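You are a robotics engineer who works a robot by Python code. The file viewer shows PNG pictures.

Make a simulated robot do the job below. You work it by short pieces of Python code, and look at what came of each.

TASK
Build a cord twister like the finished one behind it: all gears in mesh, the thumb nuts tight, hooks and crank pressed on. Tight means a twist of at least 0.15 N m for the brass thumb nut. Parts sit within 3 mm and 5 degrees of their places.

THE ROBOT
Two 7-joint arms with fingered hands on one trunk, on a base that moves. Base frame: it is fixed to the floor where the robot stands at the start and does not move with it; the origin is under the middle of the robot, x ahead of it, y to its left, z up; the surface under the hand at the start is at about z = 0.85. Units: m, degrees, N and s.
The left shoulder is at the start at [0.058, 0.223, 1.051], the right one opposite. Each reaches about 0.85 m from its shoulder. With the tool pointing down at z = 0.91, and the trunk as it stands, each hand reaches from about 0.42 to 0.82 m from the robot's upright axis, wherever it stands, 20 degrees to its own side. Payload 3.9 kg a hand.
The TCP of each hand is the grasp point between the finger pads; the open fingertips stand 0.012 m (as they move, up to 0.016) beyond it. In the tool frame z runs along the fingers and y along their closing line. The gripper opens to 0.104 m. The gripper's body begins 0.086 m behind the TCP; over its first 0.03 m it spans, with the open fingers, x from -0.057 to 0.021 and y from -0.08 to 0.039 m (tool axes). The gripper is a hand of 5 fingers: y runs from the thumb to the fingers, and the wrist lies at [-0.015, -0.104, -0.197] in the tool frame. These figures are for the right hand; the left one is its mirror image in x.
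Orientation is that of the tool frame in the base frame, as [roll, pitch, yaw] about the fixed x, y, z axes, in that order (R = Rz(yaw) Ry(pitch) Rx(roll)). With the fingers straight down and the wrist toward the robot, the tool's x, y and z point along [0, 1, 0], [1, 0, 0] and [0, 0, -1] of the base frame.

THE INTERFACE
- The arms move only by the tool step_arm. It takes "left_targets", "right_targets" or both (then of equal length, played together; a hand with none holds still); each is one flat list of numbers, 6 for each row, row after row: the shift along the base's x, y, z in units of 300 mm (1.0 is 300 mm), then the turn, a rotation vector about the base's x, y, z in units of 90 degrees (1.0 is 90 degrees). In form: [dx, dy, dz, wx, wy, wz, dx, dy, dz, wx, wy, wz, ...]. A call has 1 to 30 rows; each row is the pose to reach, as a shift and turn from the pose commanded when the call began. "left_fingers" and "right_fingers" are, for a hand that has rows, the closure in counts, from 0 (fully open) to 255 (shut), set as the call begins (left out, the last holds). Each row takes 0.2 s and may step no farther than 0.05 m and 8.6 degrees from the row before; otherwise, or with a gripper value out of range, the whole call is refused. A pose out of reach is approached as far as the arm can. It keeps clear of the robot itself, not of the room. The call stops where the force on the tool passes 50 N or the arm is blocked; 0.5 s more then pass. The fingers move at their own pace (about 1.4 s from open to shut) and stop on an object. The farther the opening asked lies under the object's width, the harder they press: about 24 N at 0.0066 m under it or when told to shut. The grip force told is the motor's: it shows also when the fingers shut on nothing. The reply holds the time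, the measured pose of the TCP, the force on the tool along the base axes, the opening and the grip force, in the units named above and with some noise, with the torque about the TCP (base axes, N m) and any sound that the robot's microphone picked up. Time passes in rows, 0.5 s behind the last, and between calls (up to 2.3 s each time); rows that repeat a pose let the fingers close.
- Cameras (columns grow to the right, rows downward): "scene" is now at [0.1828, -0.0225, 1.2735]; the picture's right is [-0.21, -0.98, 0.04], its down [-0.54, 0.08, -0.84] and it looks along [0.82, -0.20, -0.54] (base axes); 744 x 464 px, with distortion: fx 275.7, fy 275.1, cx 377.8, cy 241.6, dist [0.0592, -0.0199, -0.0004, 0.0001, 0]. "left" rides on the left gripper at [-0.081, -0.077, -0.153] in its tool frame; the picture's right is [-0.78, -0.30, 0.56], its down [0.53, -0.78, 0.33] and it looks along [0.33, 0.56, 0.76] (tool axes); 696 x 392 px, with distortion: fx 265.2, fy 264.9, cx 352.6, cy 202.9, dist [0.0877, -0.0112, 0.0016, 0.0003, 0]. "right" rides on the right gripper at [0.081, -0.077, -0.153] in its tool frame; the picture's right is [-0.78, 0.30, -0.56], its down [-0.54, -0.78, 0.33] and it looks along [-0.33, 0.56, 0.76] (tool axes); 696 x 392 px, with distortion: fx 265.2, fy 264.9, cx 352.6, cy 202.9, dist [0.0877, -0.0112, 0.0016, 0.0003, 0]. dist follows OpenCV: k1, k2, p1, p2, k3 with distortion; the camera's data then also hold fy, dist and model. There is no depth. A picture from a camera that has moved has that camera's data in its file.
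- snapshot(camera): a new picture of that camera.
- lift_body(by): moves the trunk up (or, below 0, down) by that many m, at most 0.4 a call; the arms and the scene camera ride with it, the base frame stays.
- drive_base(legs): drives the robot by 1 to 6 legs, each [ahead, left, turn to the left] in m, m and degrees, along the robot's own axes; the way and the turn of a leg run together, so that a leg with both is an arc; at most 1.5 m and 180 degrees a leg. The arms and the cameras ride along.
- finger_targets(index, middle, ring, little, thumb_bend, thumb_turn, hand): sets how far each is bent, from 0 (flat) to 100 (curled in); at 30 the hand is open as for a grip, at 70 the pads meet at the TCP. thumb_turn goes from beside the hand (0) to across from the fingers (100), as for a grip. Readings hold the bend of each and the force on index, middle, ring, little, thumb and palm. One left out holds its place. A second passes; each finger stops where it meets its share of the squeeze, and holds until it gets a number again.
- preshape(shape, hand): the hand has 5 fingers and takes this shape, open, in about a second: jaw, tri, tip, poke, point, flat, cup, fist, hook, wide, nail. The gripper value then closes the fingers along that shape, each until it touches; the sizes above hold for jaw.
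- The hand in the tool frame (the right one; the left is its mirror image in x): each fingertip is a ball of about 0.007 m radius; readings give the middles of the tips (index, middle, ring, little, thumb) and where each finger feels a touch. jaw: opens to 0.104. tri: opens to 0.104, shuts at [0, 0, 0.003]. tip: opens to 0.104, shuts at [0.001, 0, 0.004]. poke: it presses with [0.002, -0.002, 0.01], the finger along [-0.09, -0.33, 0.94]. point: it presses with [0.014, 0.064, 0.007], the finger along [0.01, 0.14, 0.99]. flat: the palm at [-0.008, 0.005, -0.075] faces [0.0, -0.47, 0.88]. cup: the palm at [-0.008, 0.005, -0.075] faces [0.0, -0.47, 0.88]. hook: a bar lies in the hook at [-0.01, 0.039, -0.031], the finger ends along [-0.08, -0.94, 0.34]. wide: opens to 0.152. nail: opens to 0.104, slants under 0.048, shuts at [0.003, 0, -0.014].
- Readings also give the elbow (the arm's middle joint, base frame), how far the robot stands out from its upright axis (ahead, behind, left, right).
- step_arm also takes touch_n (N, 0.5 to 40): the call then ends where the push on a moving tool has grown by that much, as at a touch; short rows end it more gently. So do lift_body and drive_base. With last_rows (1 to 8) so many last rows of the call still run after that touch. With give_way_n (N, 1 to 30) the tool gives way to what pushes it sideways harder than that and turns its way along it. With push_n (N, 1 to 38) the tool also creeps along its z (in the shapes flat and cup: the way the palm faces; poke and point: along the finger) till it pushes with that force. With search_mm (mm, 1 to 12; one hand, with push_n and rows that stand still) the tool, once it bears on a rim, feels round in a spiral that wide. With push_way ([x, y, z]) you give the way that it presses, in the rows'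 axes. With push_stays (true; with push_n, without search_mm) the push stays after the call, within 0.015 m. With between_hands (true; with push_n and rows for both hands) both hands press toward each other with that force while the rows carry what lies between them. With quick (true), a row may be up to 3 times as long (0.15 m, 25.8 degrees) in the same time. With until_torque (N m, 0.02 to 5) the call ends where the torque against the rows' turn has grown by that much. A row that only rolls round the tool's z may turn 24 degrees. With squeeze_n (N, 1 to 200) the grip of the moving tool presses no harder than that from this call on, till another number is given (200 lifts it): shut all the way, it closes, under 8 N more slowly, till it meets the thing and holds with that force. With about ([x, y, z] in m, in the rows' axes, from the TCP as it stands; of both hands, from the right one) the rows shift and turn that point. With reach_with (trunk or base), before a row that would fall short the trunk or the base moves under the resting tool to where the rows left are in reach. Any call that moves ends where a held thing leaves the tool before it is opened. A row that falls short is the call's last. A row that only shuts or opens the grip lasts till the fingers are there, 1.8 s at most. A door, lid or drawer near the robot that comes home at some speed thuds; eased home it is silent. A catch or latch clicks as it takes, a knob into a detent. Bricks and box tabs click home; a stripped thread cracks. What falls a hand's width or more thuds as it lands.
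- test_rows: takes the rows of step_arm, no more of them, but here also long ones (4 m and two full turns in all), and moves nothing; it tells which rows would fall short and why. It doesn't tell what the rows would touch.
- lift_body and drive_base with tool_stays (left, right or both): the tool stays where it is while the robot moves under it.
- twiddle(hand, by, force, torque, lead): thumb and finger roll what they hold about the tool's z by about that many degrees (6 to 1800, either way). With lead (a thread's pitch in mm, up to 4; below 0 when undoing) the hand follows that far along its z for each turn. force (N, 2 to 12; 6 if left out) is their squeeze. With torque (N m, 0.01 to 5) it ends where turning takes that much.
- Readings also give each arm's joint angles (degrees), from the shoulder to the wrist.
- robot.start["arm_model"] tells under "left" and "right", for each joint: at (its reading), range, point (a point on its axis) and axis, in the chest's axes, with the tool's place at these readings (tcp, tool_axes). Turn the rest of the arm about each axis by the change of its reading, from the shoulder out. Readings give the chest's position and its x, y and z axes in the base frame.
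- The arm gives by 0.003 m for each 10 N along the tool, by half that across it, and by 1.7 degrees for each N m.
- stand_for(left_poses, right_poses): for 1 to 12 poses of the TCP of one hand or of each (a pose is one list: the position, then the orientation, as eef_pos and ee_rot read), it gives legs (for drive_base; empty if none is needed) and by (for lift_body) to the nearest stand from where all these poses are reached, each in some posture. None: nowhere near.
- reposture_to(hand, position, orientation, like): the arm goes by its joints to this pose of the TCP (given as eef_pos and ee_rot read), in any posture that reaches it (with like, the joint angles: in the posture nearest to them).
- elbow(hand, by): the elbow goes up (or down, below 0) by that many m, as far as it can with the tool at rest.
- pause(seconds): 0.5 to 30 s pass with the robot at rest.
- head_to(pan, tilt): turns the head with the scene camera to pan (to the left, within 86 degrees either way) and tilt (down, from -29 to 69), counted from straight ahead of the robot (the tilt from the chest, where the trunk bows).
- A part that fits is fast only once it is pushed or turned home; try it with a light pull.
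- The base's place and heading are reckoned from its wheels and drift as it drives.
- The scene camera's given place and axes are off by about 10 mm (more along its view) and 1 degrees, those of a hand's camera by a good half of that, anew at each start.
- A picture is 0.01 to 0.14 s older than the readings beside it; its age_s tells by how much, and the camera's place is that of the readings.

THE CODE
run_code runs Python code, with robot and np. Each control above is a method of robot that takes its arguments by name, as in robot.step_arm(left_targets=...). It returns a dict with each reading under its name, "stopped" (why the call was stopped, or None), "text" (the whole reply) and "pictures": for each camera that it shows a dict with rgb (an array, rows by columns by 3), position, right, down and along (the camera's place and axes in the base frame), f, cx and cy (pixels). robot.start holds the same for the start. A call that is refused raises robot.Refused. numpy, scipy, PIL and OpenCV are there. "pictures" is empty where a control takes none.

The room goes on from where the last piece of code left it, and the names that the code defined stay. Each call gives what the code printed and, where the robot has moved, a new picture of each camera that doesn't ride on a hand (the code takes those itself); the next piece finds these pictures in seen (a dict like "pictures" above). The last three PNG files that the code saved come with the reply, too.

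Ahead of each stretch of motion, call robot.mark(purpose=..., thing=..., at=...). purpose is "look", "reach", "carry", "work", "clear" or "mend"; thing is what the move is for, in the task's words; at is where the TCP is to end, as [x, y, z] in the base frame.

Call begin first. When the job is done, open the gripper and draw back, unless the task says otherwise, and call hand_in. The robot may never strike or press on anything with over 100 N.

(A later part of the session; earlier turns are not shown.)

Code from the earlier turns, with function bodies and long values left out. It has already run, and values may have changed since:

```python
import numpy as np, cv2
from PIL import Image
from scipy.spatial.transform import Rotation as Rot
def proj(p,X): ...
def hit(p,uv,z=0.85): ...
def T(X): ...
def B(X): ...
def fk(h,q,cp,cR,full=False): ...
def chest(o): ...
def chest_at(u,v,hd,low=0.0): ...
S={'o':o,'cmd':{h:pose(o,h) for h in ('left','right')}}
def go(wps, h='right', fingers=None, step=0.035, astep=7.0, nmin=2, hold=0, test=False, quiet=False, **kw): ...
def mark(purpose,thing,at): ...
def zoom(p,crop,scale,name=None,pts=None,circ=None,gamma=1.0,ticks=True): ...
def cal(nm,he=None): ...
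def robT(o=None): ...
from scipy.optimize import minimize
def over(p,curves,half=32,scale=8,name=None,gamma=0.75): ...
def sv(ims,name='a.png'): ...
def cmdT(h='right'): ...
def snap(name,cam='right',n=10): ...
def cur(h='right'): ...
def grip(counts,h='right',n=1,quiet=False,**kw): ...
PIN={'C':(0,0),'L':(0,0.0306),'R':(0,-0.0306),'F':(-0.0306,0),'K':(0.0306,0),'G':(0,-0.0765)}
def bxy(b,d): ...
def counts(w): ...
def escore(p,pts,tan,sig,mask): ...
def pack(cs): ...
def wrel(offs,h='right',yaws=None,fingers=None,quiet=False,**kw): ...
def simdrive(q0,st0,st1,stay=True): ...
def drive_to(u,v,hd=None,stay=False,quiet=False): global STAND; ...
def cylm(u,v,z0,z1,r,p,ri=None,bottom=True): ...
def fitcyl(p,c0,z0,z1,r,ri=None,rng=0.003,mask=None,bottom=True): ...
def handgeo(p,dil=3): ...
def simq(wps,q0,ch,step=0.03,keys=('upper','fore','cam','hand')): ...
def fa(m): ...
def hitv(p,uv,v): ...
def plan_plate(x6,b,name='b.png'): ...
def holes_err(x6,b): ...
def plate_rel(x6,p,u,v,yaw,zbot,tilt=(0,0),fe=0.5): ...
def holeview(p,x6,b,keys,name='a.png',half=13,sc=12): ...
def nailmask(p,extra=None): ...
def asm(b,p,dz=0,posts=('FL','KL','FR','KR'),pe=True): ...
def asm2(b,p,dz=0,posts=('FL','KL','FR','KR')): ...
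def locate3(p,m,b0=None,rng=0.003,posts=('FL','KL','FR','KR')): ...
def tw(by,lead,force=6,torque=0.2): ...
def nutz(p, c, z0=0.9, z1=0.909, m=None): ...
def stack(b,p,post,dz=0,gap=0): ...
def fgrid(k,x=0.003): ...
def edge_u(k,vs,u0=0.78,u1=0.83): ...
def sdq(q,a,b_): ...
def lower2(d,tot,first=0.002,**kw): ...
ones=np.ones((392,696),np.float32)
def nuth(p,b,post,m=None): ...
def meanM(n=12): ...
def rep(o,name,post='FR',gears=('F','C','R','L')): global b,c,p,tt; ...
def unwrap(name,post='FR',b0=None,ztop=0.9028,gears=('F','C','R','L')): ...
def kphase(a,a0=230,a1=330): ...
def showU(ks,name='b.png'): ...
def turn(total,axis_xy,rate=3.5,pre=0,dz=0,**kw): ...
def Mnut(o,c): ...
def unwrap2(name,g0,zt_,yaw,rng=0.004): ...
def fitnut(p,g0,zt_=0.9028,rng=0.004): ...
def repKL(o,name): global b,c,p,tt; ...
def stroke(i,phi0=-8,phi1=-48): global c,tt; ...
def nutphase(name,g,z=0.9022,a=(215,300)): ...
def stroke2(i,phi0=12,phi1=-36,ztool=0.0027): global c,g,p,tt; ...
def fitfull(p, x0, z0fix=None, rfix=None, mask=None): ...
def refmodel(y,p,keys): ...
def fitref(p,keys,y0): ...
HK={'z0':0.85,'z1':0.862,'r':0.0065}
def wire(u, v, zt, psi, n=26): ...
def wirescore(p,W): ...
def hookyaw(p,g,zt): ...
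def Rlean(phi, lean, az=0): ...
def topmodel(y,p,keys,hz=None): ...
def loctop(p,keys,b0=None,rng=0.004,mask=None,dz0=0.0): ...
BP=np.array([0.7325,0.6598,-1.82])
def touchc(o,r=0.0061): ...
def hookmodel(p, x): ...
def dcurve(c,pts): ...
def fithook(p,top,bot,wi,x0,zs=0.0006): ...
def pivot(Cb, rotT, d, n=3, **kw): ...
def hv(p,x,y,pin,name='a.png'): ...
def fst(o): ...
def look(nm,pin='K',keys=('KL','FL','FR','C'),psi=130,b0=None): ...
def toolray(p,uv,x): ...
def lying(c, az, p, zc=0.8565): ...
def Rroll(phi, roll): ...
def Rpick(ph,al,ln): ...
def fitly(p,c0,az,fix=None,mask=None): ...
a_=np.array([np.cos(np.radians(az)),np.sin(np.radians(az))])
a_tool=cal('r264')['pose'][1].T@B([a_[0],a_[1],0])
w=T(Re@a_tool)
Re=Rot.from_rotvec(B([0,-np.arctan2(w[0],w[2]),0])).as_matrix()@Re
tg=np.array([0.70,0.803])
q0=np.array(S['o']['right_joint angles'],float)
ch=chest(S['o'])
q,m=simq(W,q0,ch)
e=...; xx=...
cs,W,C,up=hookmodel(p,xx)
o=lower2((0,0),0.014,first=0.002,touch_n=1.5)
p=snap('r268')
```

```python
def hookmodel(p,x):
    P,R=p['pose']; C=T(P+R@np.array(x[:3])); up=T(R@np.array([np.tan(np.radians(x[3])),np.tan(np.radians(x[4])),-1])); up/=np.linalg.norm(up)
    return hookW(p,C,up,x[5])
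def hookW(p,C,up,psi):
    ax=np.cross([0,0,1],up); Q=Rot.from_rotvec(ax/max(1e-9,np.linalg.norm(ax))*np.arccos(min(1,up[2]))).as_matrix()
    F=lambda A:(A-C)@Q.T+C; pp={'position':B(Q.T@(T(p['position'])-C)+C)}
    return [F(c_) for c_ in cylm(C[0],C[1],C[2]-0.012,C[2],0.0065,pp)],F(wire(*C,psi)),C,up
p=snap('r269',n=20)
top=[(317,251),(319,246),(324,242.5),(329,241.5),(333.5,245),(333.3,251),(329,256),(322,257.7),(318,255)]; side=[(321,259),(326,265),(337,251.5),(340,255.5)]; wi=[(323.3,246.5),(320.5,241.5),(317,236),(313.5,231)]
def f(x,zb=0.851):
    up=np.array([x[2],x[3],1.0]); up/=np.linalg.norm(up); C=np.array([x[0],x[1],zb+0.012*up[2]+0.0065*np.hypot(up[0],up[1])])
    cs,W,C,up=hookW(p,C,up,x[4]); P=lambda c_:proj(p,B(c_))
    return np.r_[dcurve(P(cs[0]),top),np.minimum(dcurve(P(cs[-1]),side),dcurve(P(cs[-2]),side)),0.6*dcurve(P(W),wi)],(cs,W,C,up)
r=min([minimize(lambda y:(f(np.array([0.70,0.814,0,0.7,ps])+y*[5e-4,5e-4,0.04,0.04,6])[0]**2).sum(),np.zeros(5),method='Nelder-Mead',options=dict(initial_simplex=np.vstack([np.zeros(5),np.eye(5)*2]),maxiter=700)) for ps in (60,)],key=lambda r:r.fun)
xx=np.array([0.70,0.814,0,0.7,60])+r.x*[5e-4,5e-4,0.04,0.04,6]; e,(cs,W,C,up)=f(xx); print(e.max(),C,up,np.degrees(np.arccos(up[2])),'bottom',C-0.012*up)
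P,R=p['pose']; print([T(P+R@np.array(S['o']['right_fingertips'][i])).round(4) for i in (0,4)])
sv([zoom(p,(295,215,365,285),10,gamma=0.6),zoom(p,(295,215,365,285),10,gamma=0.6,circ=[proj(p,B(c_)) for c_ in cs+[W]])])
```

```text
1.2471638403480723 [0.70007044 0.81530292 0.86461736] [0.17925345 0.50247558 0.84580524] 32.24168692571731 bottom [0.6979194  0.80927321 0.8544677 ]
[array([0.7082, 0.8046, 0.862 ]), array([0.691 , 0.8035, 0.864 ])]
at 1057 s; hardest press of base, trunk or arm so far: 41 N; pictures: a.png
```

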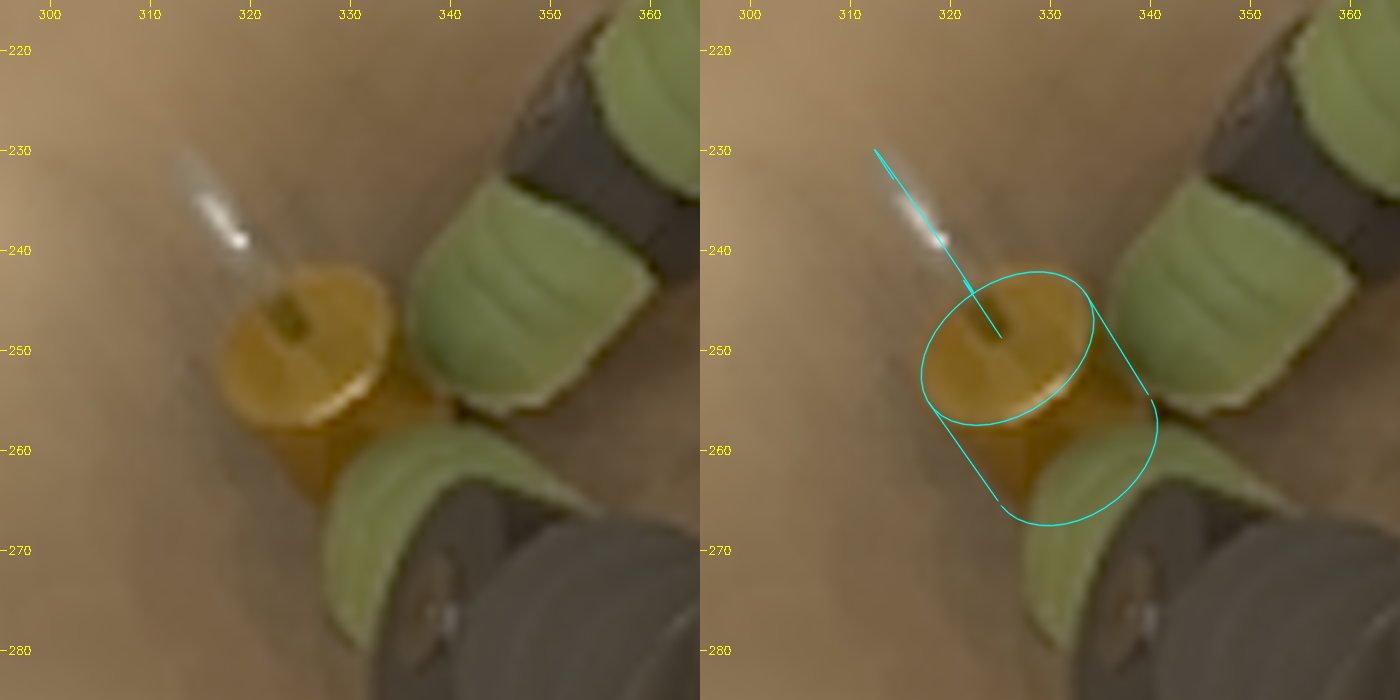

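```python
o=wrel([(0,-0.001,-0.0003),(0,-0.002,-0.0003),(0,-0.002,-0.0003),(0,-0.002,-0.0003)],fingers=counts(0.024)); fst(o)
p=snap('r270'); g,s=fitcyl(p,(0.698,0.808),**HK,rng=0.006,mask=ones); print(g,s); sv([over(p,cylm(*g,0.85,0.862,0.0065,p),40,9,gamma=0.6)])
```

```text
pos [0.6991 0.7992 0.8654] read [-0.5  2.  -1.4] cmd [ 0.9  0.7 -1.8] phi -0.0 z [-0.063  0.484] F [-0.1  0.7  1.9] M [-0.   -0.01 -0.02] open 0.0251 ff [1.3, 0.1, 0.0, 0.1, 0.0, 0.0]
  q [21, 80, -55, 91, -155, 42, -45] clr 0.061 upper elb [0.58  0.439 1.206] t 1058.1
bend [61.0, 93.0, 95.0, 96.0, 61.0, 100.0] ff [1.3, 0.1, 0.0, 0.1, 0.0, 0.0] touch [[-0.0052, 0.0193, 0.0108], None, None, None, None] 
 tips [[0.0002, 0.0191, 0.0034], [-0.0094, -0.0041, -0.0479], [-0.0006, -0.0201, 0.0035]] tip
[0.70218503 0.81468508] 0.24254164246608925
at 1058 s; hardest press of base, trunk or arm so far: 41 N; pictures: scene, a.png
```

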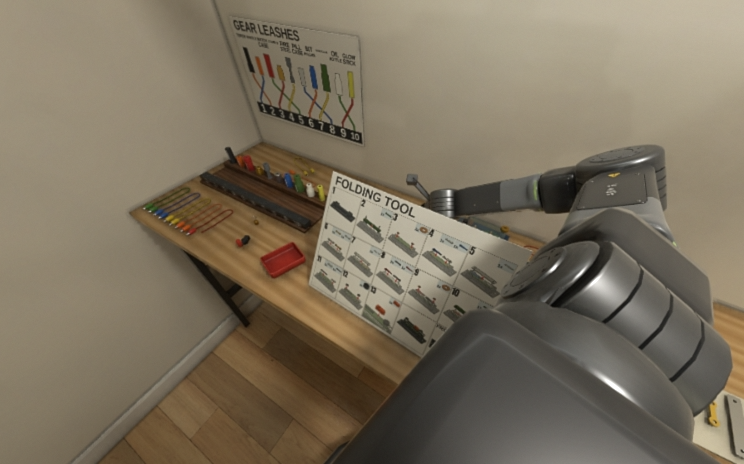

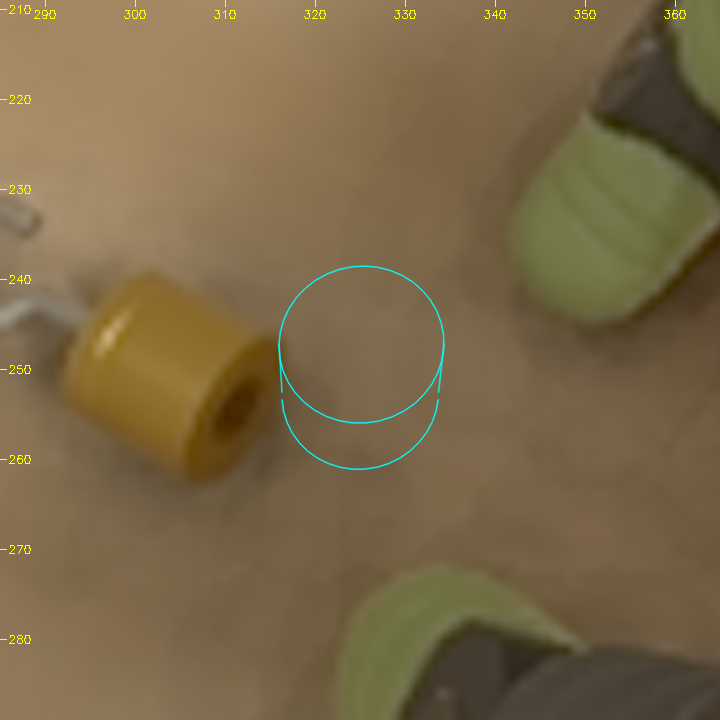

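```python
p=cal('r270'); ZB=0.851
A=T(hit(p,[(311.3,254.3),(296.5,245.8)],0.8575)); print(A); d=A[1]-A[0]; az=np.degrees(np.arctan2(d[1],d[0])); c=(A[0]+d/np.linalg.norm(d)*0.006)[:2]; print(az,c)
def fitly2(p,c0,az,zc=0.8575,mask=None):
    def f(x):
        cs,W=lying(c0+x[:2]*5e-4,az+x[2]*2,p,zc); k=pack(cs); return -escore(p,k[0],k[1],0.7,mask)/len(k[0])
    r=minimize(f,np.zeros(3),method='Nelder-Mead',options=dict(initial_simplex=np.vstack([np.zeros(3),np.eye(3)*1.5]),xatol=0.05,fatol=1e-6)); return c0+r.x[:2]*5e-4,az+r.x[2]*2,-r.fun
c,az,s=fitly2(p,c,az); print(c,az,s); cs,W=lying(c,az,p,0.8575); sv([over(p,cs+[W],40,9,gamma=0.6)])
q0=np.array(S['o']['right_joint angles'],float); ch=chest(S['o']); ph=az-90; st0=robT()
qh,m=simq([((0.70,0.81,0.90),Rroll(0,-20)),((0.70,0.80,0.95),Rroll(0,0))],q0,ch); print(np.round(qh),fa(m))
for st in ((st0[0],st0[1],st0[2]),(0.035,0.60,78),(0.035,0.68,78),(0.03,0.68,70),(0.03,0.76,70),(0.02,0.72,62),(0.05,0.72,85)):
    ch2=chest_at(*st); qs=simq([((0.70,0.82,0.95),Rroll(0,0))],qh,ch2)[0]
    for al in (35,44):
        q1,m=simq([((*c,0.90),Rroll(ph,al)),((*c,0.863),Rroll(ph,al))],qs,ch2); m1=simq([((*c,0.863),Rroll(ph,al))],q1,ch2)[1]; print(np.round(st,2),'pick',al,np.round(q1).astype(int),fa(m1))
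    for pe in (-10,5):
        q2,m=simq([((0.70,0.85,0.92),Rroll(pe,0)),((0.70,0.85,0.90),Rroll(pe,-45)),((0.70,0.85,0.864),Rroll(pe,-45))],q1,ch2); print('       end',pe,np.round(q2).astype(int),fa(m))
```

```text
[[0.69538942 0.82260999 0.8575    ]
 [0.697804   0.83498169 0.8575    ]]
78.95643486130547 [0.69653875 0.82849888]
[0.6963285  0.82878725] 77.546165054148 0.43269710568644165
[  42.   73.  -52.   90. -140.   84.  -84.] 0.042u e0.000 j5:11 q6:46 dq7 up42 fo54 ha61 ca96 fi145 wa159
[ 0.03  0.51 77.9 ] pick 35 [  65   27  -64    9 -154   89 -114] -0.046f e0.005 j4:6 q6:89 dq0 up-7 fo-46 ha95 ca68 fi127 wa142
[ 0.03  0.51 77.9 ] pick 44 [  64   27  -64   11 -156   94 -117] -0.045f e0.023 j5:6 q6:94 dq1 up-10 fo-45 ha91 ca64 fi119 wa154
       end -10 [  43   74  -73   86 -162   49  -26] -0.046f e0.024 j5:2 q6:49 dq30 up-41 fo-46 ha49 ca73 fi124 wa150
       end 5 [  -6   42   12   85 -162   36  -91] -0.044f e0.000 j5:1 q6:36 dq31 up-41 fo-44 ha57 ca73 fi124 wa154
[ 0.04  0.6  78.  ] pick 35 [  48   53  -60   56 -146  105 -101] -0.031u e0.000 j6:10 q6:104 dq0 up-31 fo-2 ha101 ca63 fi130 wa138
[ 0.04  0.6  78.  ] pick 44 [  53   46  -63   42 -150  106 -110] -0.045u e0.000 j6:9 q6:105 dq0 up-45 fo-26 ha91 ca38 fi130 wa136
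       end -10 [  17   86  -55   96 -160   44  -22] -0.037u e0.028 j5:4 q6:44 dq51 up-37 fo-16 ha49 ca47 fi131 wa136
       end 5 [  20   87  -59   88 -156   22  -37] -0.037u e0.038 j5:7 q6:22 dq10 up-37 fo-16 ha59 ca47 fi131 wa115
[ 0.04  0.68 78.  ] pick 35 [  35   66  -54   75 -140  104  -95] -0.007u e0.000 j6:10 q6:104 dq0 up-7 fo30 ha101 ca63 fi130 wa138
[ 0.04  0.68 78.  ] pick 44 [  39   60  -56   66 -145  109 -103] -0.024u e0.000 j6:5 q6:109 dq0 up-24 fo13 ha91 ca38 fi130 wa136
       end -10 [  18   96  -65  103 -162   42  -12] -0.018u e0.040 j5:1 q6:41 dq9 up-18 fo19 ha49 ca47 fi131 wa136
       end 5 [ 125  132 -145  102 -161   21  -72] -0.020f e0.026 j5:1 q6:21 dq49 up-17 fo-20 ha59 ca47 fi131 wa139
[ 0.03  0.68 70.  ] pick 35 [  46   54  -60   66 -148  105 -101] -0.032u e0.000 j6:9 q6:105 dq0 up-32 fo0 ha101 ca63 fi130 wa138
[ 0.03  0.68 70.  ] pick 44 [  50   48  -63   55 -151  108 -109] -0.043u e0.000 j6:7 q6:107 dq0 up-43 fo-15 ha91 ca38 fi130 wa136
       end -10 [  74   88 -114   99 -163   39  -22] -0.038u e0.039 j5:1 q6:38 dq60 up-38 fo-9 ha49 ca47 fi131 wa136
       end 5 [  40   89  -81   90 -158   16  -39] -0.038u e0.034 j5:5 q6:15 dq11 up-38 fo-9 ha59 ca47 fi131 wa113
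[ 0.03  0.76 70.  ] pick 35 [  33   67  -55   81 -143  103  -97] -0.010u e0.000 j6:11 q6:103 dq0 up-10 fo20 ha101 ca63 fi130 wa138
[ 0.03  0.76 70.  ] pick 44 [  37   61  -56   73 -148  109 -104] -0.027u e0.000 j6:6 q6:108 dq0 up-27 fo6 ha91 ca38 fi130 wa136
       end -10 [  47   98  -91  104 -163   35  -21] -0.021u e0.048 j5:0 q6:32 dq29 up-21 fo11 ha49 ca47 fi131 wa134
       end 5 [ 115  121 -145   99 -162   12  -64] -0.025f e0.025 j5:1 q6:11 dq36 up-20 fo-25 ha59 ca47 fi131 wa139
[ 0.02  0.72 62.  ] pick 35 [  51   48  -63   63 -151  103 -106] -0.046u e0.000 j6:11 q6:103 dq0 up-46 fo-24 ha101 ca63 fi130 wa138
[ 0.02  0.72 62.  ] pick 44 [  54   42  -67   52 -154  105 -113] -0.053u e0.000 j6:9 q6:105 dq0 up-53 fo-37 ha91 ca38 fi130 wa136
       end -10 [  10   78  -41   92 -160   34  -42] -0.049u e0.027 j5:3 q6:33 dq9 up-49 fo-31 ha49 ca47 fi131 wa136
       end 5 [ -22   65   -3   90 -163   17  -66] -0.050u e0.000 j5:1 q6:16 dq50 up-50 fo-31 ha59 ca47 fi131 wa139
[ 0.05  0.72 85.  ] pick 35 [  17   84  -54   90 -126   94  -80] 0.053u e0.000 j6:20 q6:94 dq0 up53 fo62 ha101 ca63 fi130 wa138
[ 0.05  0.72 85.  ] pick 44 [  18   77  -51   83 -130  104  -90] 0.027u e0.000 j6:11 q6:103 dq0 up27 fo58 ha91 ca38 fi130 wa136
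       end -10 [ 117  141 -137  106 -163   30  -62] -0.044f e0.020 j5:0 q6:30 dq39 up-31 fo-44 ha49 ca47 fi131 wa136
       end 5 [ 116  144 -139  102 -163   13  -74] -0.044f e0.000 j5:1 q6:13 dq28 up-17 fo-44 ha59 ca47 fi131 wa139
at 1058 s; hardest press of base, trunk or arm so far: 41 N; pictures: a.png
```

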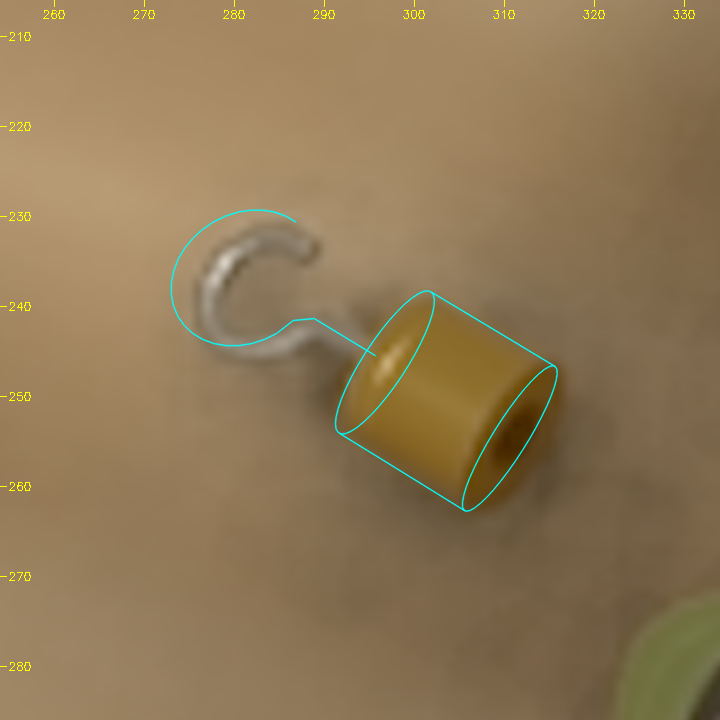

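```python
p=snap('r271'); c,az,s=fitly2(p,c,az); print(c,az,s); cs,W=lying(c,az,p,0.8575); sv([over(p,cs+[W],40,9,gamma=0.6)]); ph=az-90
K=bxy(BP,PIN['K']); Lp=bxy(BP,PIN['L']); H3=np.array([0.715,1.075])
for st in ((0.04,0.70,85),(0.04,0.76,82),(0.04,0.76,88),(0.04,0.70,90)):
    ch2=chest_at(*st); r,w,t=sdq(qh,st0,st); print(st,w,t)
    P1,R1=fk('right',qh,*ch2)
    q1,m=simq([((0.70,0.86,0.94),Rroll(ph,15)),((*c,0.89),Rroll(ph,44)),((*c,0.863),Rroll(ph,44))],qh,ch2); print('   pick',np.round(q1).astype(int),fa(m))
    for tg,pe in (((0.72,0.98),0),((0.72,1.0),-12),((0.73,0.96),-20)):
        q2,m=simq([((*c,0.89),Rroll(ph,44)),((0.71,0.93,0.92),Rroll(pe,10)),((*tg,0.90),Rroll(pe,-39)),((*tg,0.864),Rroll(pe,-39))],q1,ch2); print('   end',tg,pe,np.round(q2).astype(int),fa(m))
    q3,m=simq([((0.71,0.9,0.96),0),((*H3,0.955),5),((*H3,0.8635),5)],qh,ch2); print('   H3',np.round(q3).astype(int),fa(m))
    q4,m=simq([((0.72,0.8,0.95),-15),((*K,0.94),-30),((*K,0.905),-30)],qh,ch2); print('   K',np.round(q4).astype(int),fa(m))
```

```text
[0.69646343 0.82885818] 78.92660244057974 0.44283088730820447
(0.04, 0.7, 85) worst (0.014, 'fing')  tcp [0.658 1.072 0.94 ] phi 7 
   pick [  28   75  -59   78 -131  103  -93] 0.021u e0.000 j6:9 q6:80 dq5 up21 fo30 ha50 ca38 fi34 wa140
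   end (0.72, 0.98) 0 [  26   92  -71   92 -163   34  -21] 0.030u e0.024 j5:1 q6:33 dq10 up30 fo53 ha65 ca50 fi81 wa134
   end (0.72, 1.0) -12 [  97   86 -143   94 -162   48   -9] 0.030u e0.010 j5:2 q6:47 dq36 up30 fo46 ha58 ca50 fi65 wa136
   end (0.73, 0.96) -20 [ -21   91  -27   97 -160   53   -6] 0.030u e0.011 j5:3 q6:53 dq20 up30 fo44 ha60 ca50 fi102 wa119
   H3 [  37   66  -49   70 -144   71  -89] -0.007u e0.000 j5:19 q6:62 dq7 up-7 fo27 ha31 ca55 fi29 wa151
   K [  28  116  -97  101 -127   40  -42] 0.029f e0.000 j2:24 q6:40 dq5 up35 fo29 ha43 ca83 fi29 wa55
(0.04, 0.76, 82) worst (0.017, 'fing')  tcp [0.677 1.1   0.94 ] phi 4 
   pick [  23   80  -60   85 -130  100  -89] 0.037u e0.000 j6:13 q6:75 dq6 up37 fo43 ha53 ca38 fi22 wa140
   end (0.72, 0.98) 0 [  84  101 -125   97 -162   29  -32] 0.046u e0.034 j5:2 q6:29 dq60 up46 fo55 ha65 ca50 fi93 wa125
   end (0.72, 1.0) -12 [  60   92 -104   98 -160   45  -17] 0.046f e0.029 j5:4 q6:45 dq40 up46 fo46 ha58 ca50 fi66 wa132
   end (0.73, 0.96) -20 [  45   94  -92  100 -158   51  -10] 0.045f e0.019 j5:5 q6:50 dq27 up46 fo45 ha60 ca50 fi99 wa119
   H3 [  31   71  -50   80 -143   70  -85] 0.010u e0.000 j5:21 q6:56 dq7 up10 fo41 ha31 ca55 fi24 wa151
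   K [  30  118 -102  101 -132   35  -42] 0.035u e0.000 j2:23 q6:34 dq5 up35 fo42 ha50 ca92 fi19 wa55
(0.04, 0.76, 88) worst (-0.007, 'fing')  tcp [0.638 1.164 0.94 ] phi 10 
   pick [  18   89  -64   89 -121   91  -83] 0.037u e0.000 j6:22 q6:65 dq6 up37 fo38 ha38 ca38 fi-5 wa140
   end (0.72, 0.98) 0 [ 130  138 -141   99 -162   34  -75] -0.055u e0.000 j5:1 q6:33 dq36 up-55 fo-38 ha65 ca50 fi93 wa140
   end (0.72, 1.0) -12 [  28   98  -78   99 -156   45  -11] 0.046f e0.031 j5:7 q6:43 dq8 up77 fo46 ha58 ca50 fi58 wa130
   end (0.73, 0.96) -20 [  27   99  -83  103 -162   50    3] 0.044f e0.022 j5:1 q6:49 dq9 up77 fo44 ha60 ca50 fi92 wa119
   H3 [  25   82  -53   84 -137   64  -76] 0.031h e0.000 j5:26 q6:47 dq7 up39 fo39 ha31 ca55 fi-5 wa151
   K [  35  121 -114  100 -136   30  -36] 0.034u e0.000 j2:19 q6:28 dq5 up34 fo35 ha39 ca83 fi-4 wa55
(0.04, 0.7, 90) worst (0.0, 'fing')  tcp [0.624 1.125 0.94 ] phi 12 
   pick [  22   83  -61   81 -123   97  -88] 0.023f e0.000 j6:16 q6:72 dq5 up36 fo23 ha38 ca38 fi0 wa140
   end (0.72, 0.98) 0 [  70  103 -114   98 -163   34  -24] 0.050c e0.038 j5:1 q6:32 dq41 up56 fo56 ha65 ca50 fi84 wa134
   end (0.72, 1.0) -12 [  88   98 -129   96 -157   47  -21] 0.046f e0.025 j5:7 q6:46 dq45 up56 fo46 ha58 ca50 fi70 wa133
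   end (0.73, 0.96) -20 [ -32  100  -30   99 -162   51   15] 0.041f e0.011 j5:1 q6:51 dq51 up56 fo41 ha60 ca50 fi95 wa119
   H3 [  30   74  -50   74 -139   68  -83] 0.019u e0.000 j5:25 q6:54 dq7 up19 fo24 ha31 ca55 fi2 wa151
   K [  31  119 -107  101 -130   35  -38] 0.022f e0.000 j2:21 q6:34 dq5 up34 fo22 ha35 ca77 fi3 wa55
at 1058 s; hardest press of base, trunk or arm so far: 41 N; pictures: a.png
```

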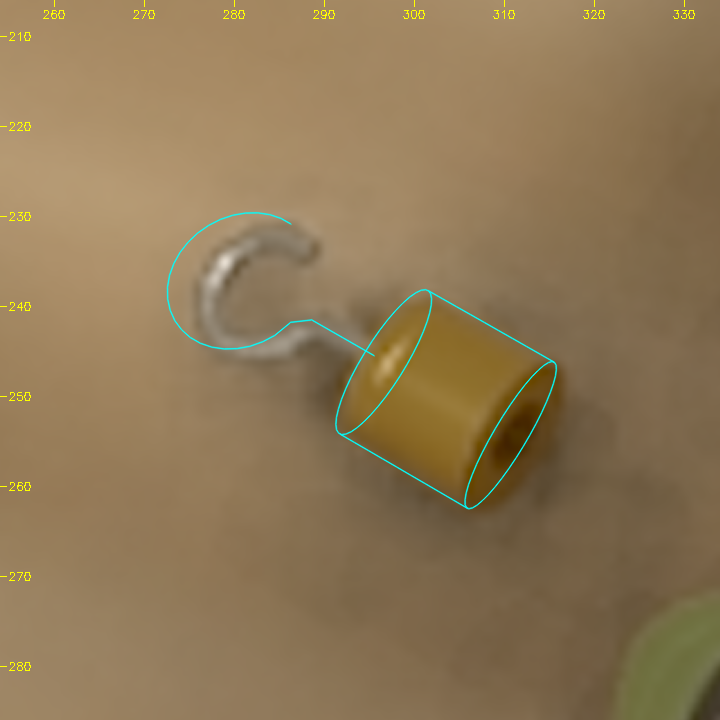

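```python
st=(0.04,0.74,84); ch2=chest_at(*st)
qh,m=simq([((0.70,0.80,0.89),Rroll(0,-25)),((0.705,0.76,0.945),Rroll(-5,0))],q0,ch); print(np.round(qh),fa(m))
qs=simdrive(qh,st0,st,stay=True); r,w,t=sdq(qh,st0,st); print(w,t)
q1,m=simq([((0.70,0.82,0.92),Rroll(ph,25)),((*c,0.89),Rroll(ph,45)),((*c,0.863),Rroll(ph,45))],qs,ch2); print('   pick',np.round(q1).astype(int),fa(m))
for tg in ((0.66,0.86),(0.66,0.92),(0.665,0.98)):
  for pe in (50,62,74):
    q2,m=simq([((*c,0.885),Rroll(ph,45)),((0.70,(0.83+tg[1])/2,0.90),Rroll(pe*0.6,32)),((0.69,tg[1],0.90),Rroll(pe,10)),((*tg,0.885),Rroll(pe,-45)),((*tg,0.864),Rroll(pe,-45))],q1,ch2); print('   end',tg,pe,np.round(q2).astype(int),fa(m))
```

```text
[  37.   79.  -51.   94. -137.   83.  -78.] 0.055f e0.000 j5:9 q6:46 dq7 up60 fo55 ha62 ca103 fi146 wa158
  drive end [  27.  122.  -90.  119. -148.   41.  -43.] tcp [0.699 0.764 0.935] phi -5 elbow [0.541 0.625 1.4  ] worst (0.053, 'fore') err 0.000 margin j5 16 min|q6| 41
worst (0.024, 'fing')  tcp [0.674 1.062 0.935] phi 1 
   pick [  16   78  -49   83 -131  102  -92] 0.027u e0.000 j6:11 q6:44 dq8 up27 fo51 ha61 ca36 fi129 wa140
   end (0.66, 0.86) 50 [  75  103 -146   76 -134  -48  -89] 0.021f e0.000 j3:1 q6:2 dq18 up38 fo21 ha35 ca48 fi109 wa55
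   end (0.66, 0.86) 62 [  47   94 -129   66 -132  -63  -90] 0.019f e0.000 j5:1 q6:2 dq20 up38 fo19 ha34 ca46 fi112 wa20
   end (0.66, 0.86) 74 [  22   89 -103   55 -141  -72  -87] 0.018f e0.000 j5:1 q6:0 dq29 up38 fo18 ha33 ca34 fi116 wa-12
   end (0.66, 0.92) 50 [  83  101 -146   77 -138  -40  -84] 0.020f e0.000 j3:1 q6:1 dq7 up38 fo20 ha34 ca48 fi118 wa55
   end (0.66, 0.92) 62 [  35   91 -108   66 -137  -55  -84] 0.019f e0.000 j5:1 q6:1 dq10 up38 fo19 ha32 ca48 fi119 wa20
   end (0.66, 0.92) 74 [  14   86  -81   54 -153  -65  -78] 0.018f e0.000 j5:1 q6:2 dq10 up38 fo18 ha32 ca48 fi117 wa-12
   end (0.665, 0.98) 50 [  41   92 -106   74 -129  -39  -85] 0.020f e0.000 j6:11 q6:1 dq7 up38 fo20 ha33 ca48 fi67 wa50
   end (0.665, 0.98) 62 [ -17   86  -41   62 -154  -48  -71] 0.018f e0.000 j5:10 q6:3 dq7 up38 fo18 ha31 ca48 fi64 wa15
   end (0.665, 0.98) 74 [ -63   94   -1   64 -151  -55  -77] 0.018f e0.026 j1:3 q6:2 dq30 up38 fo18 ha31 ca48 fi61 wa-3
at 1058 s; hardest press of base, trunk or arm so far: 41 N; pictures: none, as the robot has not moved
```

```python
mark('mend','hook',(*c,0.863))
o=go([((0.699,0.80,0.885),Rroll(0,-27)),((0.70,0.80,0.94),Rroll(-6,0))],step=0.02,astep=6)
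q0=np.array(S['o']['right_joint angles'],float); st0=robT(); st=(0.04,0.74,84); qs=simdrive(q0,st0,st,stay=True)
o=drive_to(*st,stay=True)
q0=np.array(S['o']['right_joint angles'],float); ch=chest(S['o'])
p=snap('r272'); Image.fromarray(p['rgb']).resize((1392,784),Image.BICUBIC).save('b.png'); cs,W=lying(c,az,p,0.8575); sv([over(p,cs+[W],40,9,gamma=0.6)])
```

```text
pos [0.7003 0.7994 0.9413] read [ 0.5  2.4 -0.5] cmd [-0.3  0.6 -1.3] phi -5.7 z [-0.002  0.001] F [ 0.3 -0.7  0.7] M [0.01 0.03 0.  ] open 0.0251 ff [0.1, 0.0, 0.0, 0.1, 0.1, 0.1]
  q [42, 71, -51, 88, -141, 87, -80] clr 0.033 upper elb [0.577 0.495 1.186] t 1060.5
  drive end [  24.  119.  -82.  118. -142.   47.  -46.] tcp [0.694 0.802 0.932] phi -6 elbow [0.552 0.641 1.387] worst (0.027, 'upper') err 0.000 margin j5 22 min|q6| 47
robot [ 0.043  0.74  84.   ] took 5.2
pos [0.7028 0.8001 0.9404] read [-0.1  1.9  0.7] cmd [-0.   0.6  0.2] phi -5.7 z [-0.     0.004] F [ 0.3  0.8 -0.3] M [-0.    0.04  0.01] open 0.0251 ff [0.0, 0.0, 0.0, 0.0, 0.0, 0.0]
  q [23, 119, -81, 118, -142, 46, -44] clr 0.056 fore elb [0.561 0.641 1.397] t 1065.7
at 1066 s; hardest press of base, trunk or arm so far: 41 N; pictures: scene, b.png, a.png
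```

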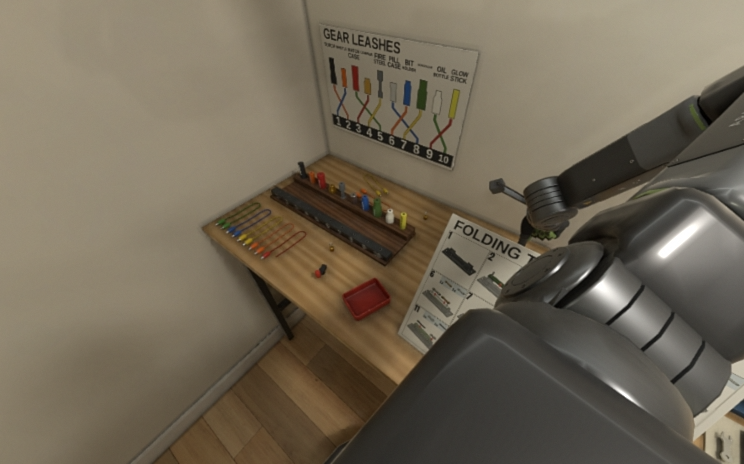

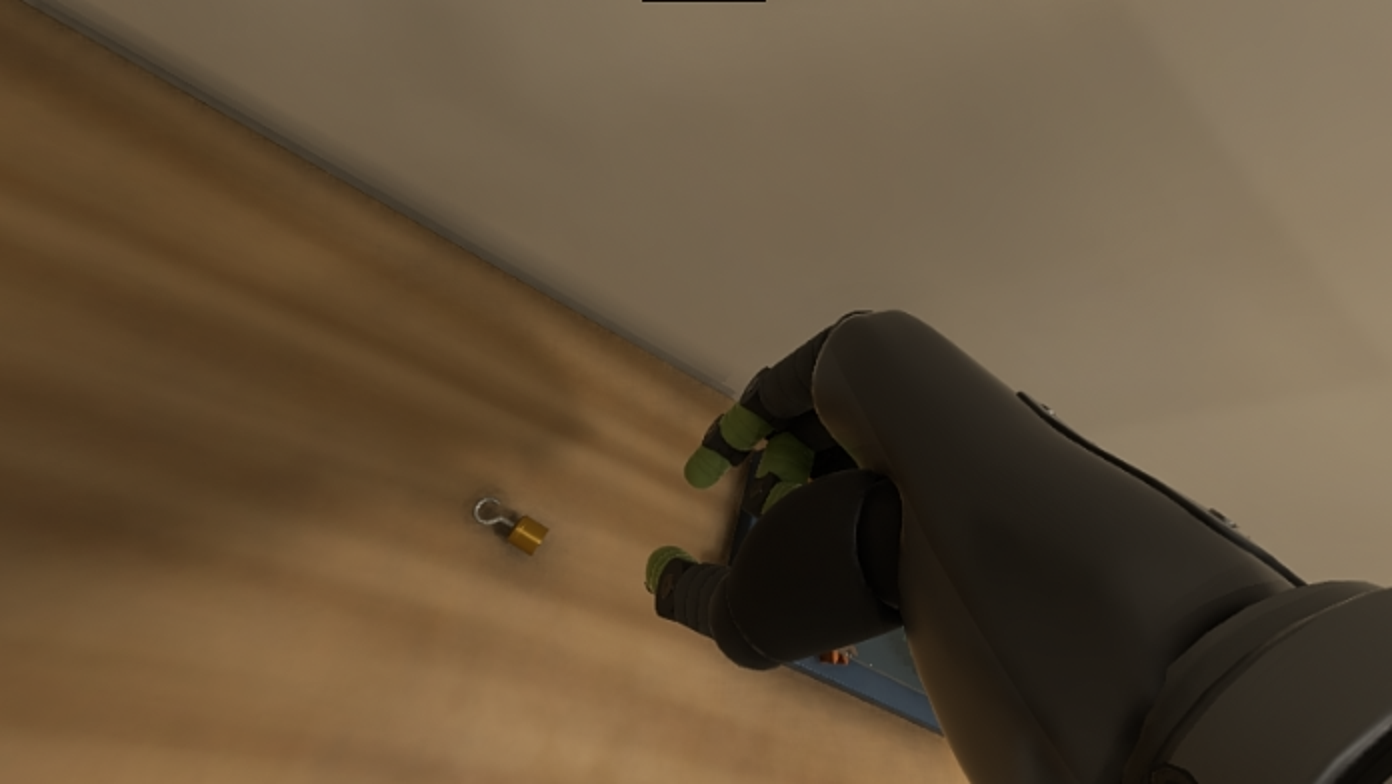

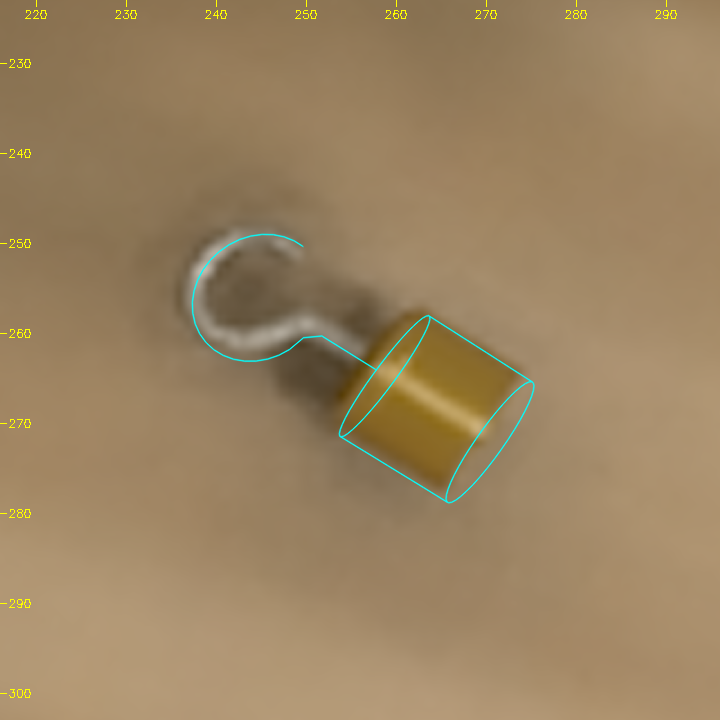

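```python
def lying(c,az,p,zc=0.8575,el=-8):
    a=np.array([np.cos(np.radians(az))*np.cos(np.radians(el)),np.sin(np.radians(az))*np.cos(np.radians(el)),np.sin(np.radians(el))]); n=np.cross([0,0,1],a); n/=np.linalg.norm(n); w=np.cross(a,n); C=np.array([c[0],c[1],zc]); t=np.radians(np.linspace(0,360,40))
    ring=lambda s:C+a*s+0.0065*(np.outer(np.cos(t),n)+np.outer(np.sin(t),w))
    d=T(p['position'])-C; d-=a*(d@a); e=np.cross(a,d); e/=np.linalg.norm(e)
    sides=[np.linspace(C-a*0.006+s*0.0065*e,C+a*0.006+s*0.0065*e,10) for s in (1,-1)]
    W=wire(0,0,0,0); W=C+a*0.006+np.outer(W[:,2],a)-np.outer(W[:,0],n)
    return [ring(0.006),ring(-0.006)]+sides,W
c,az,s=fitly2(p,c+[0.0005,0.001],az,0.858); print(c,az,s); cs,W=lying(c,az,p,0.858); im1=over(p,cs+[W],30,10,gamma=0.6); ph=az-90
a_=np.array([np.cos(np.radians(az)),np.sin(np.radians(az))]); tg=c+a_*0.003
Rp=Rpick(ph,46,0); off=T(Rp@np.array([0.0005,-0.0005,0.004])); xy=tg-off[:2]
W=[((0.70,0.82,0.915),Rroll(ph,27)),((*xy,0.888),Rpick(ph,44,0)),((*xy,0.872),Rp)]
q,m=simq(W,q0,ch); q2,m2=simq([((*xy,0.862),Rp)],q,ch); print(np.round(q2),fa(m),fa(m2))
if m2['c']>0.02:
    o=go(W,step=0.016,astep=5); fst(o)
    p=snap('r273'); cs,W=lying(c,az,p,0.858); sv([im1,over(p,cs+[W],30,10,gamma=0.6)])
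```

```text
[0.69699368 0.83020243] 77.94117758845225 0.5412222655162456
[  19.   75.  -51.   80. -133.  104.  -92.] 0.030u e0.000 j6:9 q6:48 dq6 up30 fo56 ha63 ca34 fi134 wa134 0.025u e0.000 j6:10 q6:104 dq0 up25 fo54 ha79 ca28 fi132 wa134
pos [0.6972 0.8352 0.8723] read [-0.2  1.5 -0.6] cmd [ 1.4  0.3 -0.3] phi -12.2 z [-0.153 -0.704] F [ 0.3 -0.4 -0.5] M [0. 0. 0.] open 0.0251 ff [0.0, 0.0, 0.0, 0.0, 0.0, 0.0]
  q [20, 76, -52, 82, -132, 105, -92] clr 0.032 upper elb [0.588 0.734 1.186] t 1068.6
bend [60.0, 93.0, 95.0, 96.0, 60.0, 100.0] ff [0.0, 0.0, 0.0, 0.0, 0.0, 0.0] touch None 
 tips [[0.0002, 0.0191, 0.0034], [-0.0091, -0.004, -0.0474], [-0.0006, -0.0201, 0.0035]] tip
at 1069 s; hardest press of base, trunk or arm so far: 41 N; pictures: scene, a.png
```

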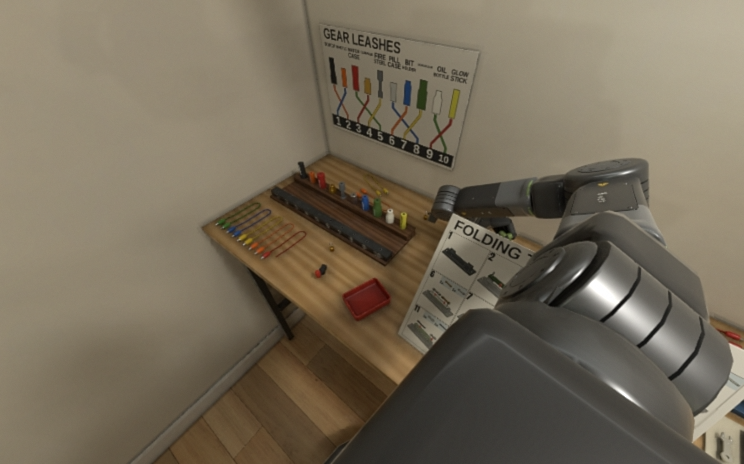

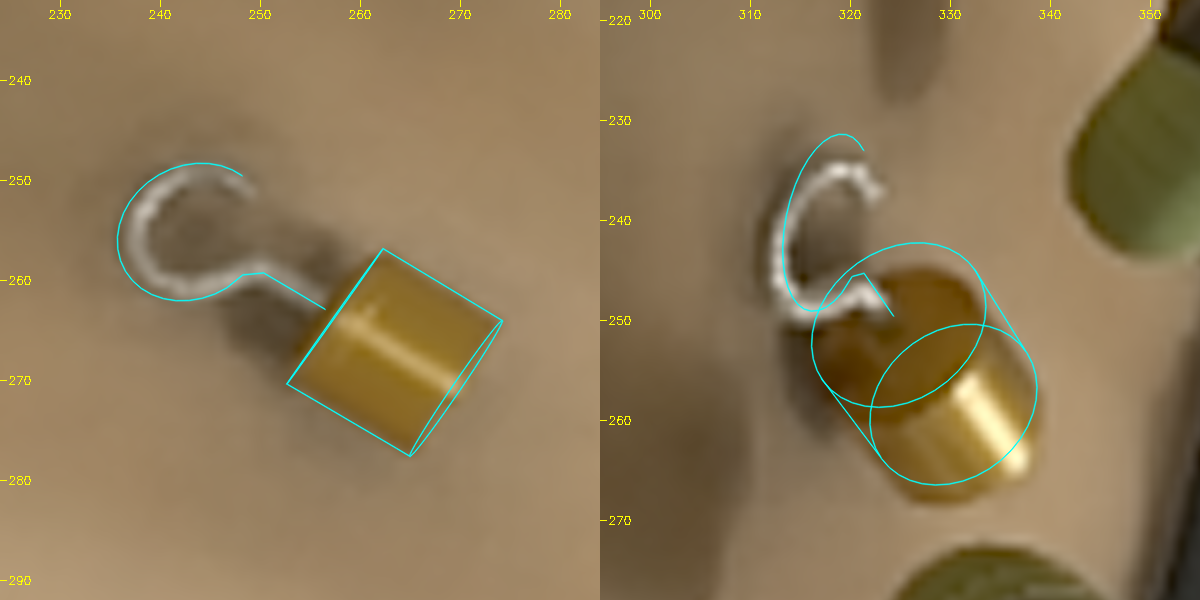

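```python
def fitlat(p,c0,az,zc,mask=None):
    n=np.array([np.sin(np.radians(az)),-np.cos(np.radians(az))])
    def f(x):
        cs,W=lying(c0+n*x[0]*5e-4,az,p,zc+x[1]*5e-4); k=pack(cs); return -escore(p,k[0],k[1],0.7,mask)/len(k[0])
    r=min([minimize(f,np.array(s,float),method='Nelder-Mead',options=dict(initial_simplex=np.array(s)+np.vstack([np.zeros(2),np.eye(2)*1.5]),xatol=0.05,fatol=1e-6)) for s in ([0,0],[-3,0],[3,0])],key=lambda r:r.fun)
    return c0+n*r.x[0]*5e-4,zc+r.x[1]*5e-4,-r.fun
c1,zc,s=fitlat(p,c,az,0.858); print(c1,zc,s); tg=c1+a_*0.003
mid=T(p['pose'][0]+p['pose'][1]@np.array([0.0005,-0.0005,0.004])); d=tg-mid[:2]-0.4*(cmdT()-cur())[:2]; print(mid,d)
o=wrel([(d[0]*0.6,d[1]*0.6,-0.002),(d[0],d[1],-0.004)]+[(d[0],d[1],-z) for z in np.arange(0.0052,0.014,0.0012)],touch_n=2.2); fst(o)
p=snap('r274'); c2,zc,s=fitlat(p,c1,az,0.858,handgeo(p)); print(c2,zc,s); cs,W=lying(c2,az,p,zc); ims=[over(p,cs,32,10,gamma=0.6)]
mid=T(p['pose'][0]+p['pose'][1]@np.array([0.0005,-0.0005,0.004])); print('mid',mid,'along',(mid[:2]-c2)@a_,'across',(mid[:2]-c2)@[a_[1],-a_[0]])
if o['stopped'] and abs((mid[:2]-c2)@[a_[1],-a_[0]])<0.003:
    o=grip(252,squeeze_n=5); fst(o); p=snap('r275'); ims.append(over(p,cs,32,10,gamma=0.6))
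sv(ims)
```

```text
[0.69564341 0.83049089] 0.8584674302302301 0.6223653265786103
[0.69621986 0.83280885 0.8691246 ] [-0.00050569  0.0004853 ]
pos [0.6977 0.8354 0.8611] read [ 0.6  2.3 -0.7] cmd [ 0.2  0.8 -0.2] phi -12.2 z [-0.152 -0.703] F [ 0.7 -0.4  1.4] M [-0.02  0.01  0.02] open 0.0252 ff [0.9, 0.0, 0.0, 0.1, 0.9, 0.0]
  q [20, 75, -52, 80, -132, 104, -92] clr 0.026 upper elb [0.585 0.736 1.178] t 1071.4
  STOPPED: stopped in row 10 (right hand): the force on the tool changed by as much as was asked; the commanded pose now 
bend [60.0, 93.0, 95.0, 96.0, 60.0, 100.0] ff [0.9, 0.0, 0.0, 0.1, 0.9, 0.0] touch [[0.0031, 0.0213, 0.0123], None, None, None, [0.0032, -0.0225, 0.0122]] 
 tips [[0.0002, 0.0191, 0.0034], [-0.0073, -0.0035, -0.0469], [-0.0006, -0.0198, 0.0036]] tip
[0.69632118 0.83034609] 0.8584256641162405 0.6225019013424036
mid [0.69662927 0.8330512  0.85796276] along 0.002709776631615608 across -0.00026384041543642327
pos [0.6978 0.8348 0.8616] read [ 0.1  1.4 -0.5] cmd [ 0.   1.4 -0.7] phi -12.2 z [-0.151 -0.704] F [ 0.8 -0.1  3.8] M [-0.08 -0.06  0.03] open 0.0108 ff [3.3, 0.0, 0.0, 0.0, 0.2, 0.1]
  q [20, 75, -52, 80, -132, 104, -92] clr 0.026 upper elb [0.585 0.736 1.178] t 1072.1
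bend [63.0, 93.0, 95.0, 96.0, 66.0, 100.0] ff [3.3, 0.0, 0.0, 0.0, 0.2, 0.1] touch [[0.0037, 0.0165, 0.0128], None, None, None, None] 
 tips [[0.0001, 0.0137, 0.0051], [-0.009, -0.0035, -0.0472], [-0.0006, -0.0128, 0.003]] tip
at 1072 s; hardest press of base, trunk or arm so far: 41 N; pictures: scene, a.png
```

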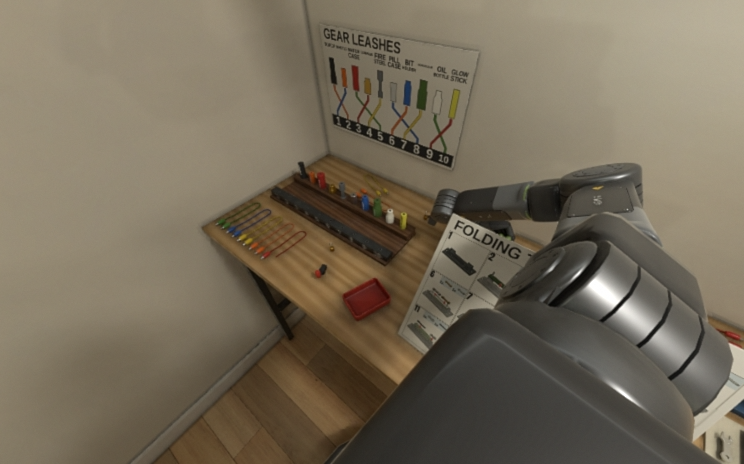

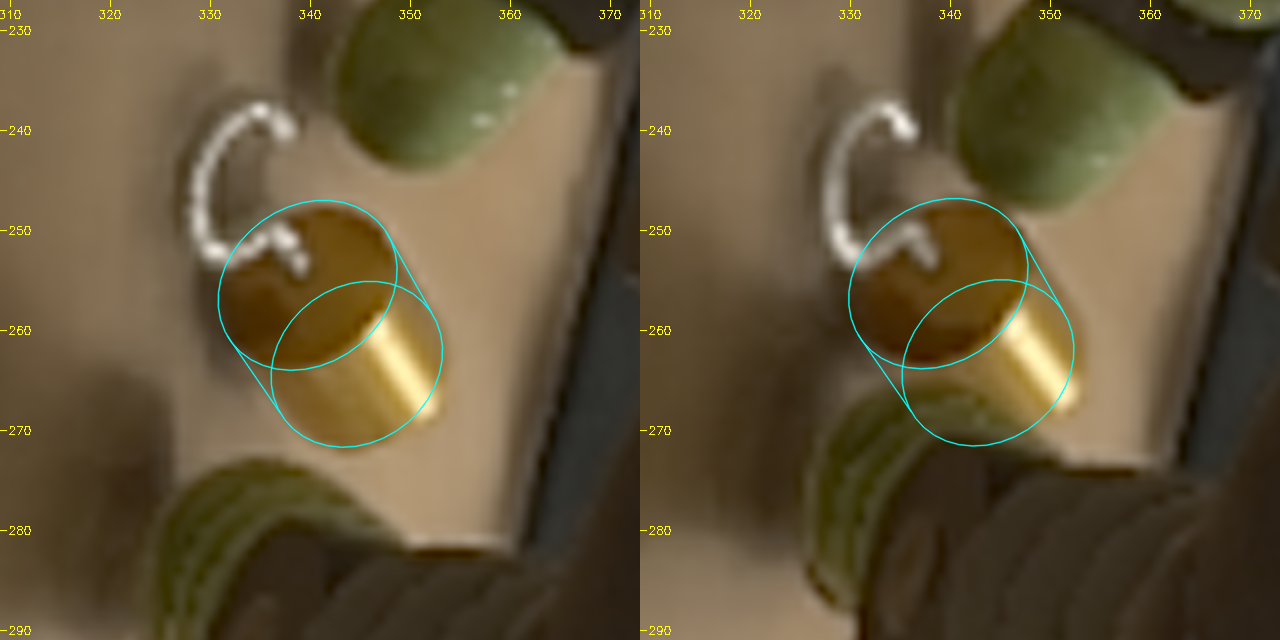

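```python
o=wrel([(0,0,0.0012)]*4,fingers=253,squeeze_n=5.5); fst(o)
p=snap('r276'); sv([over(p,cs,32,10,gamma=0.6),zoom(p,(309,227,373,291),10,gamma=0.6)])
```

```text
pos [0.6969 0.8355 0.8627] read [-0.2  1.6 -0.1] cmd [ 0.9  0.7 -0.7] phi -12.2 z [-0.152 -0.703] F [ 0.5 -1.   0.1] M [-0.02  0.01  0.  ] open 0.0073 ff [2.8, 0.0, 0.1, 0.1, 2.7, 0.0]
  q [20, 75, -52, 80, -132, 104, -92] clr 0.027 upper elb [0.586 0.736 1.179] t 1073.2
bend [65.0, 97.0, 99.0, 100.0, 66.0, 100.0] ff [2.8, 0.0, 0.1, 0.1, 2.7, 0.0] touch [[0.001, 0.0055, 0.0052], None, None, None, [0.0009, -0.0061, 0.004]] 
 tips [[0.0007, 0.0126, 0.0049], [-0.0083, -0.0026, -0.0536], [-0.0011, -0.012, 0.0024]] tip
at 1073 s; hardest press of base, trunk or arm so far: 41 N; pictures: scene, a.png
```

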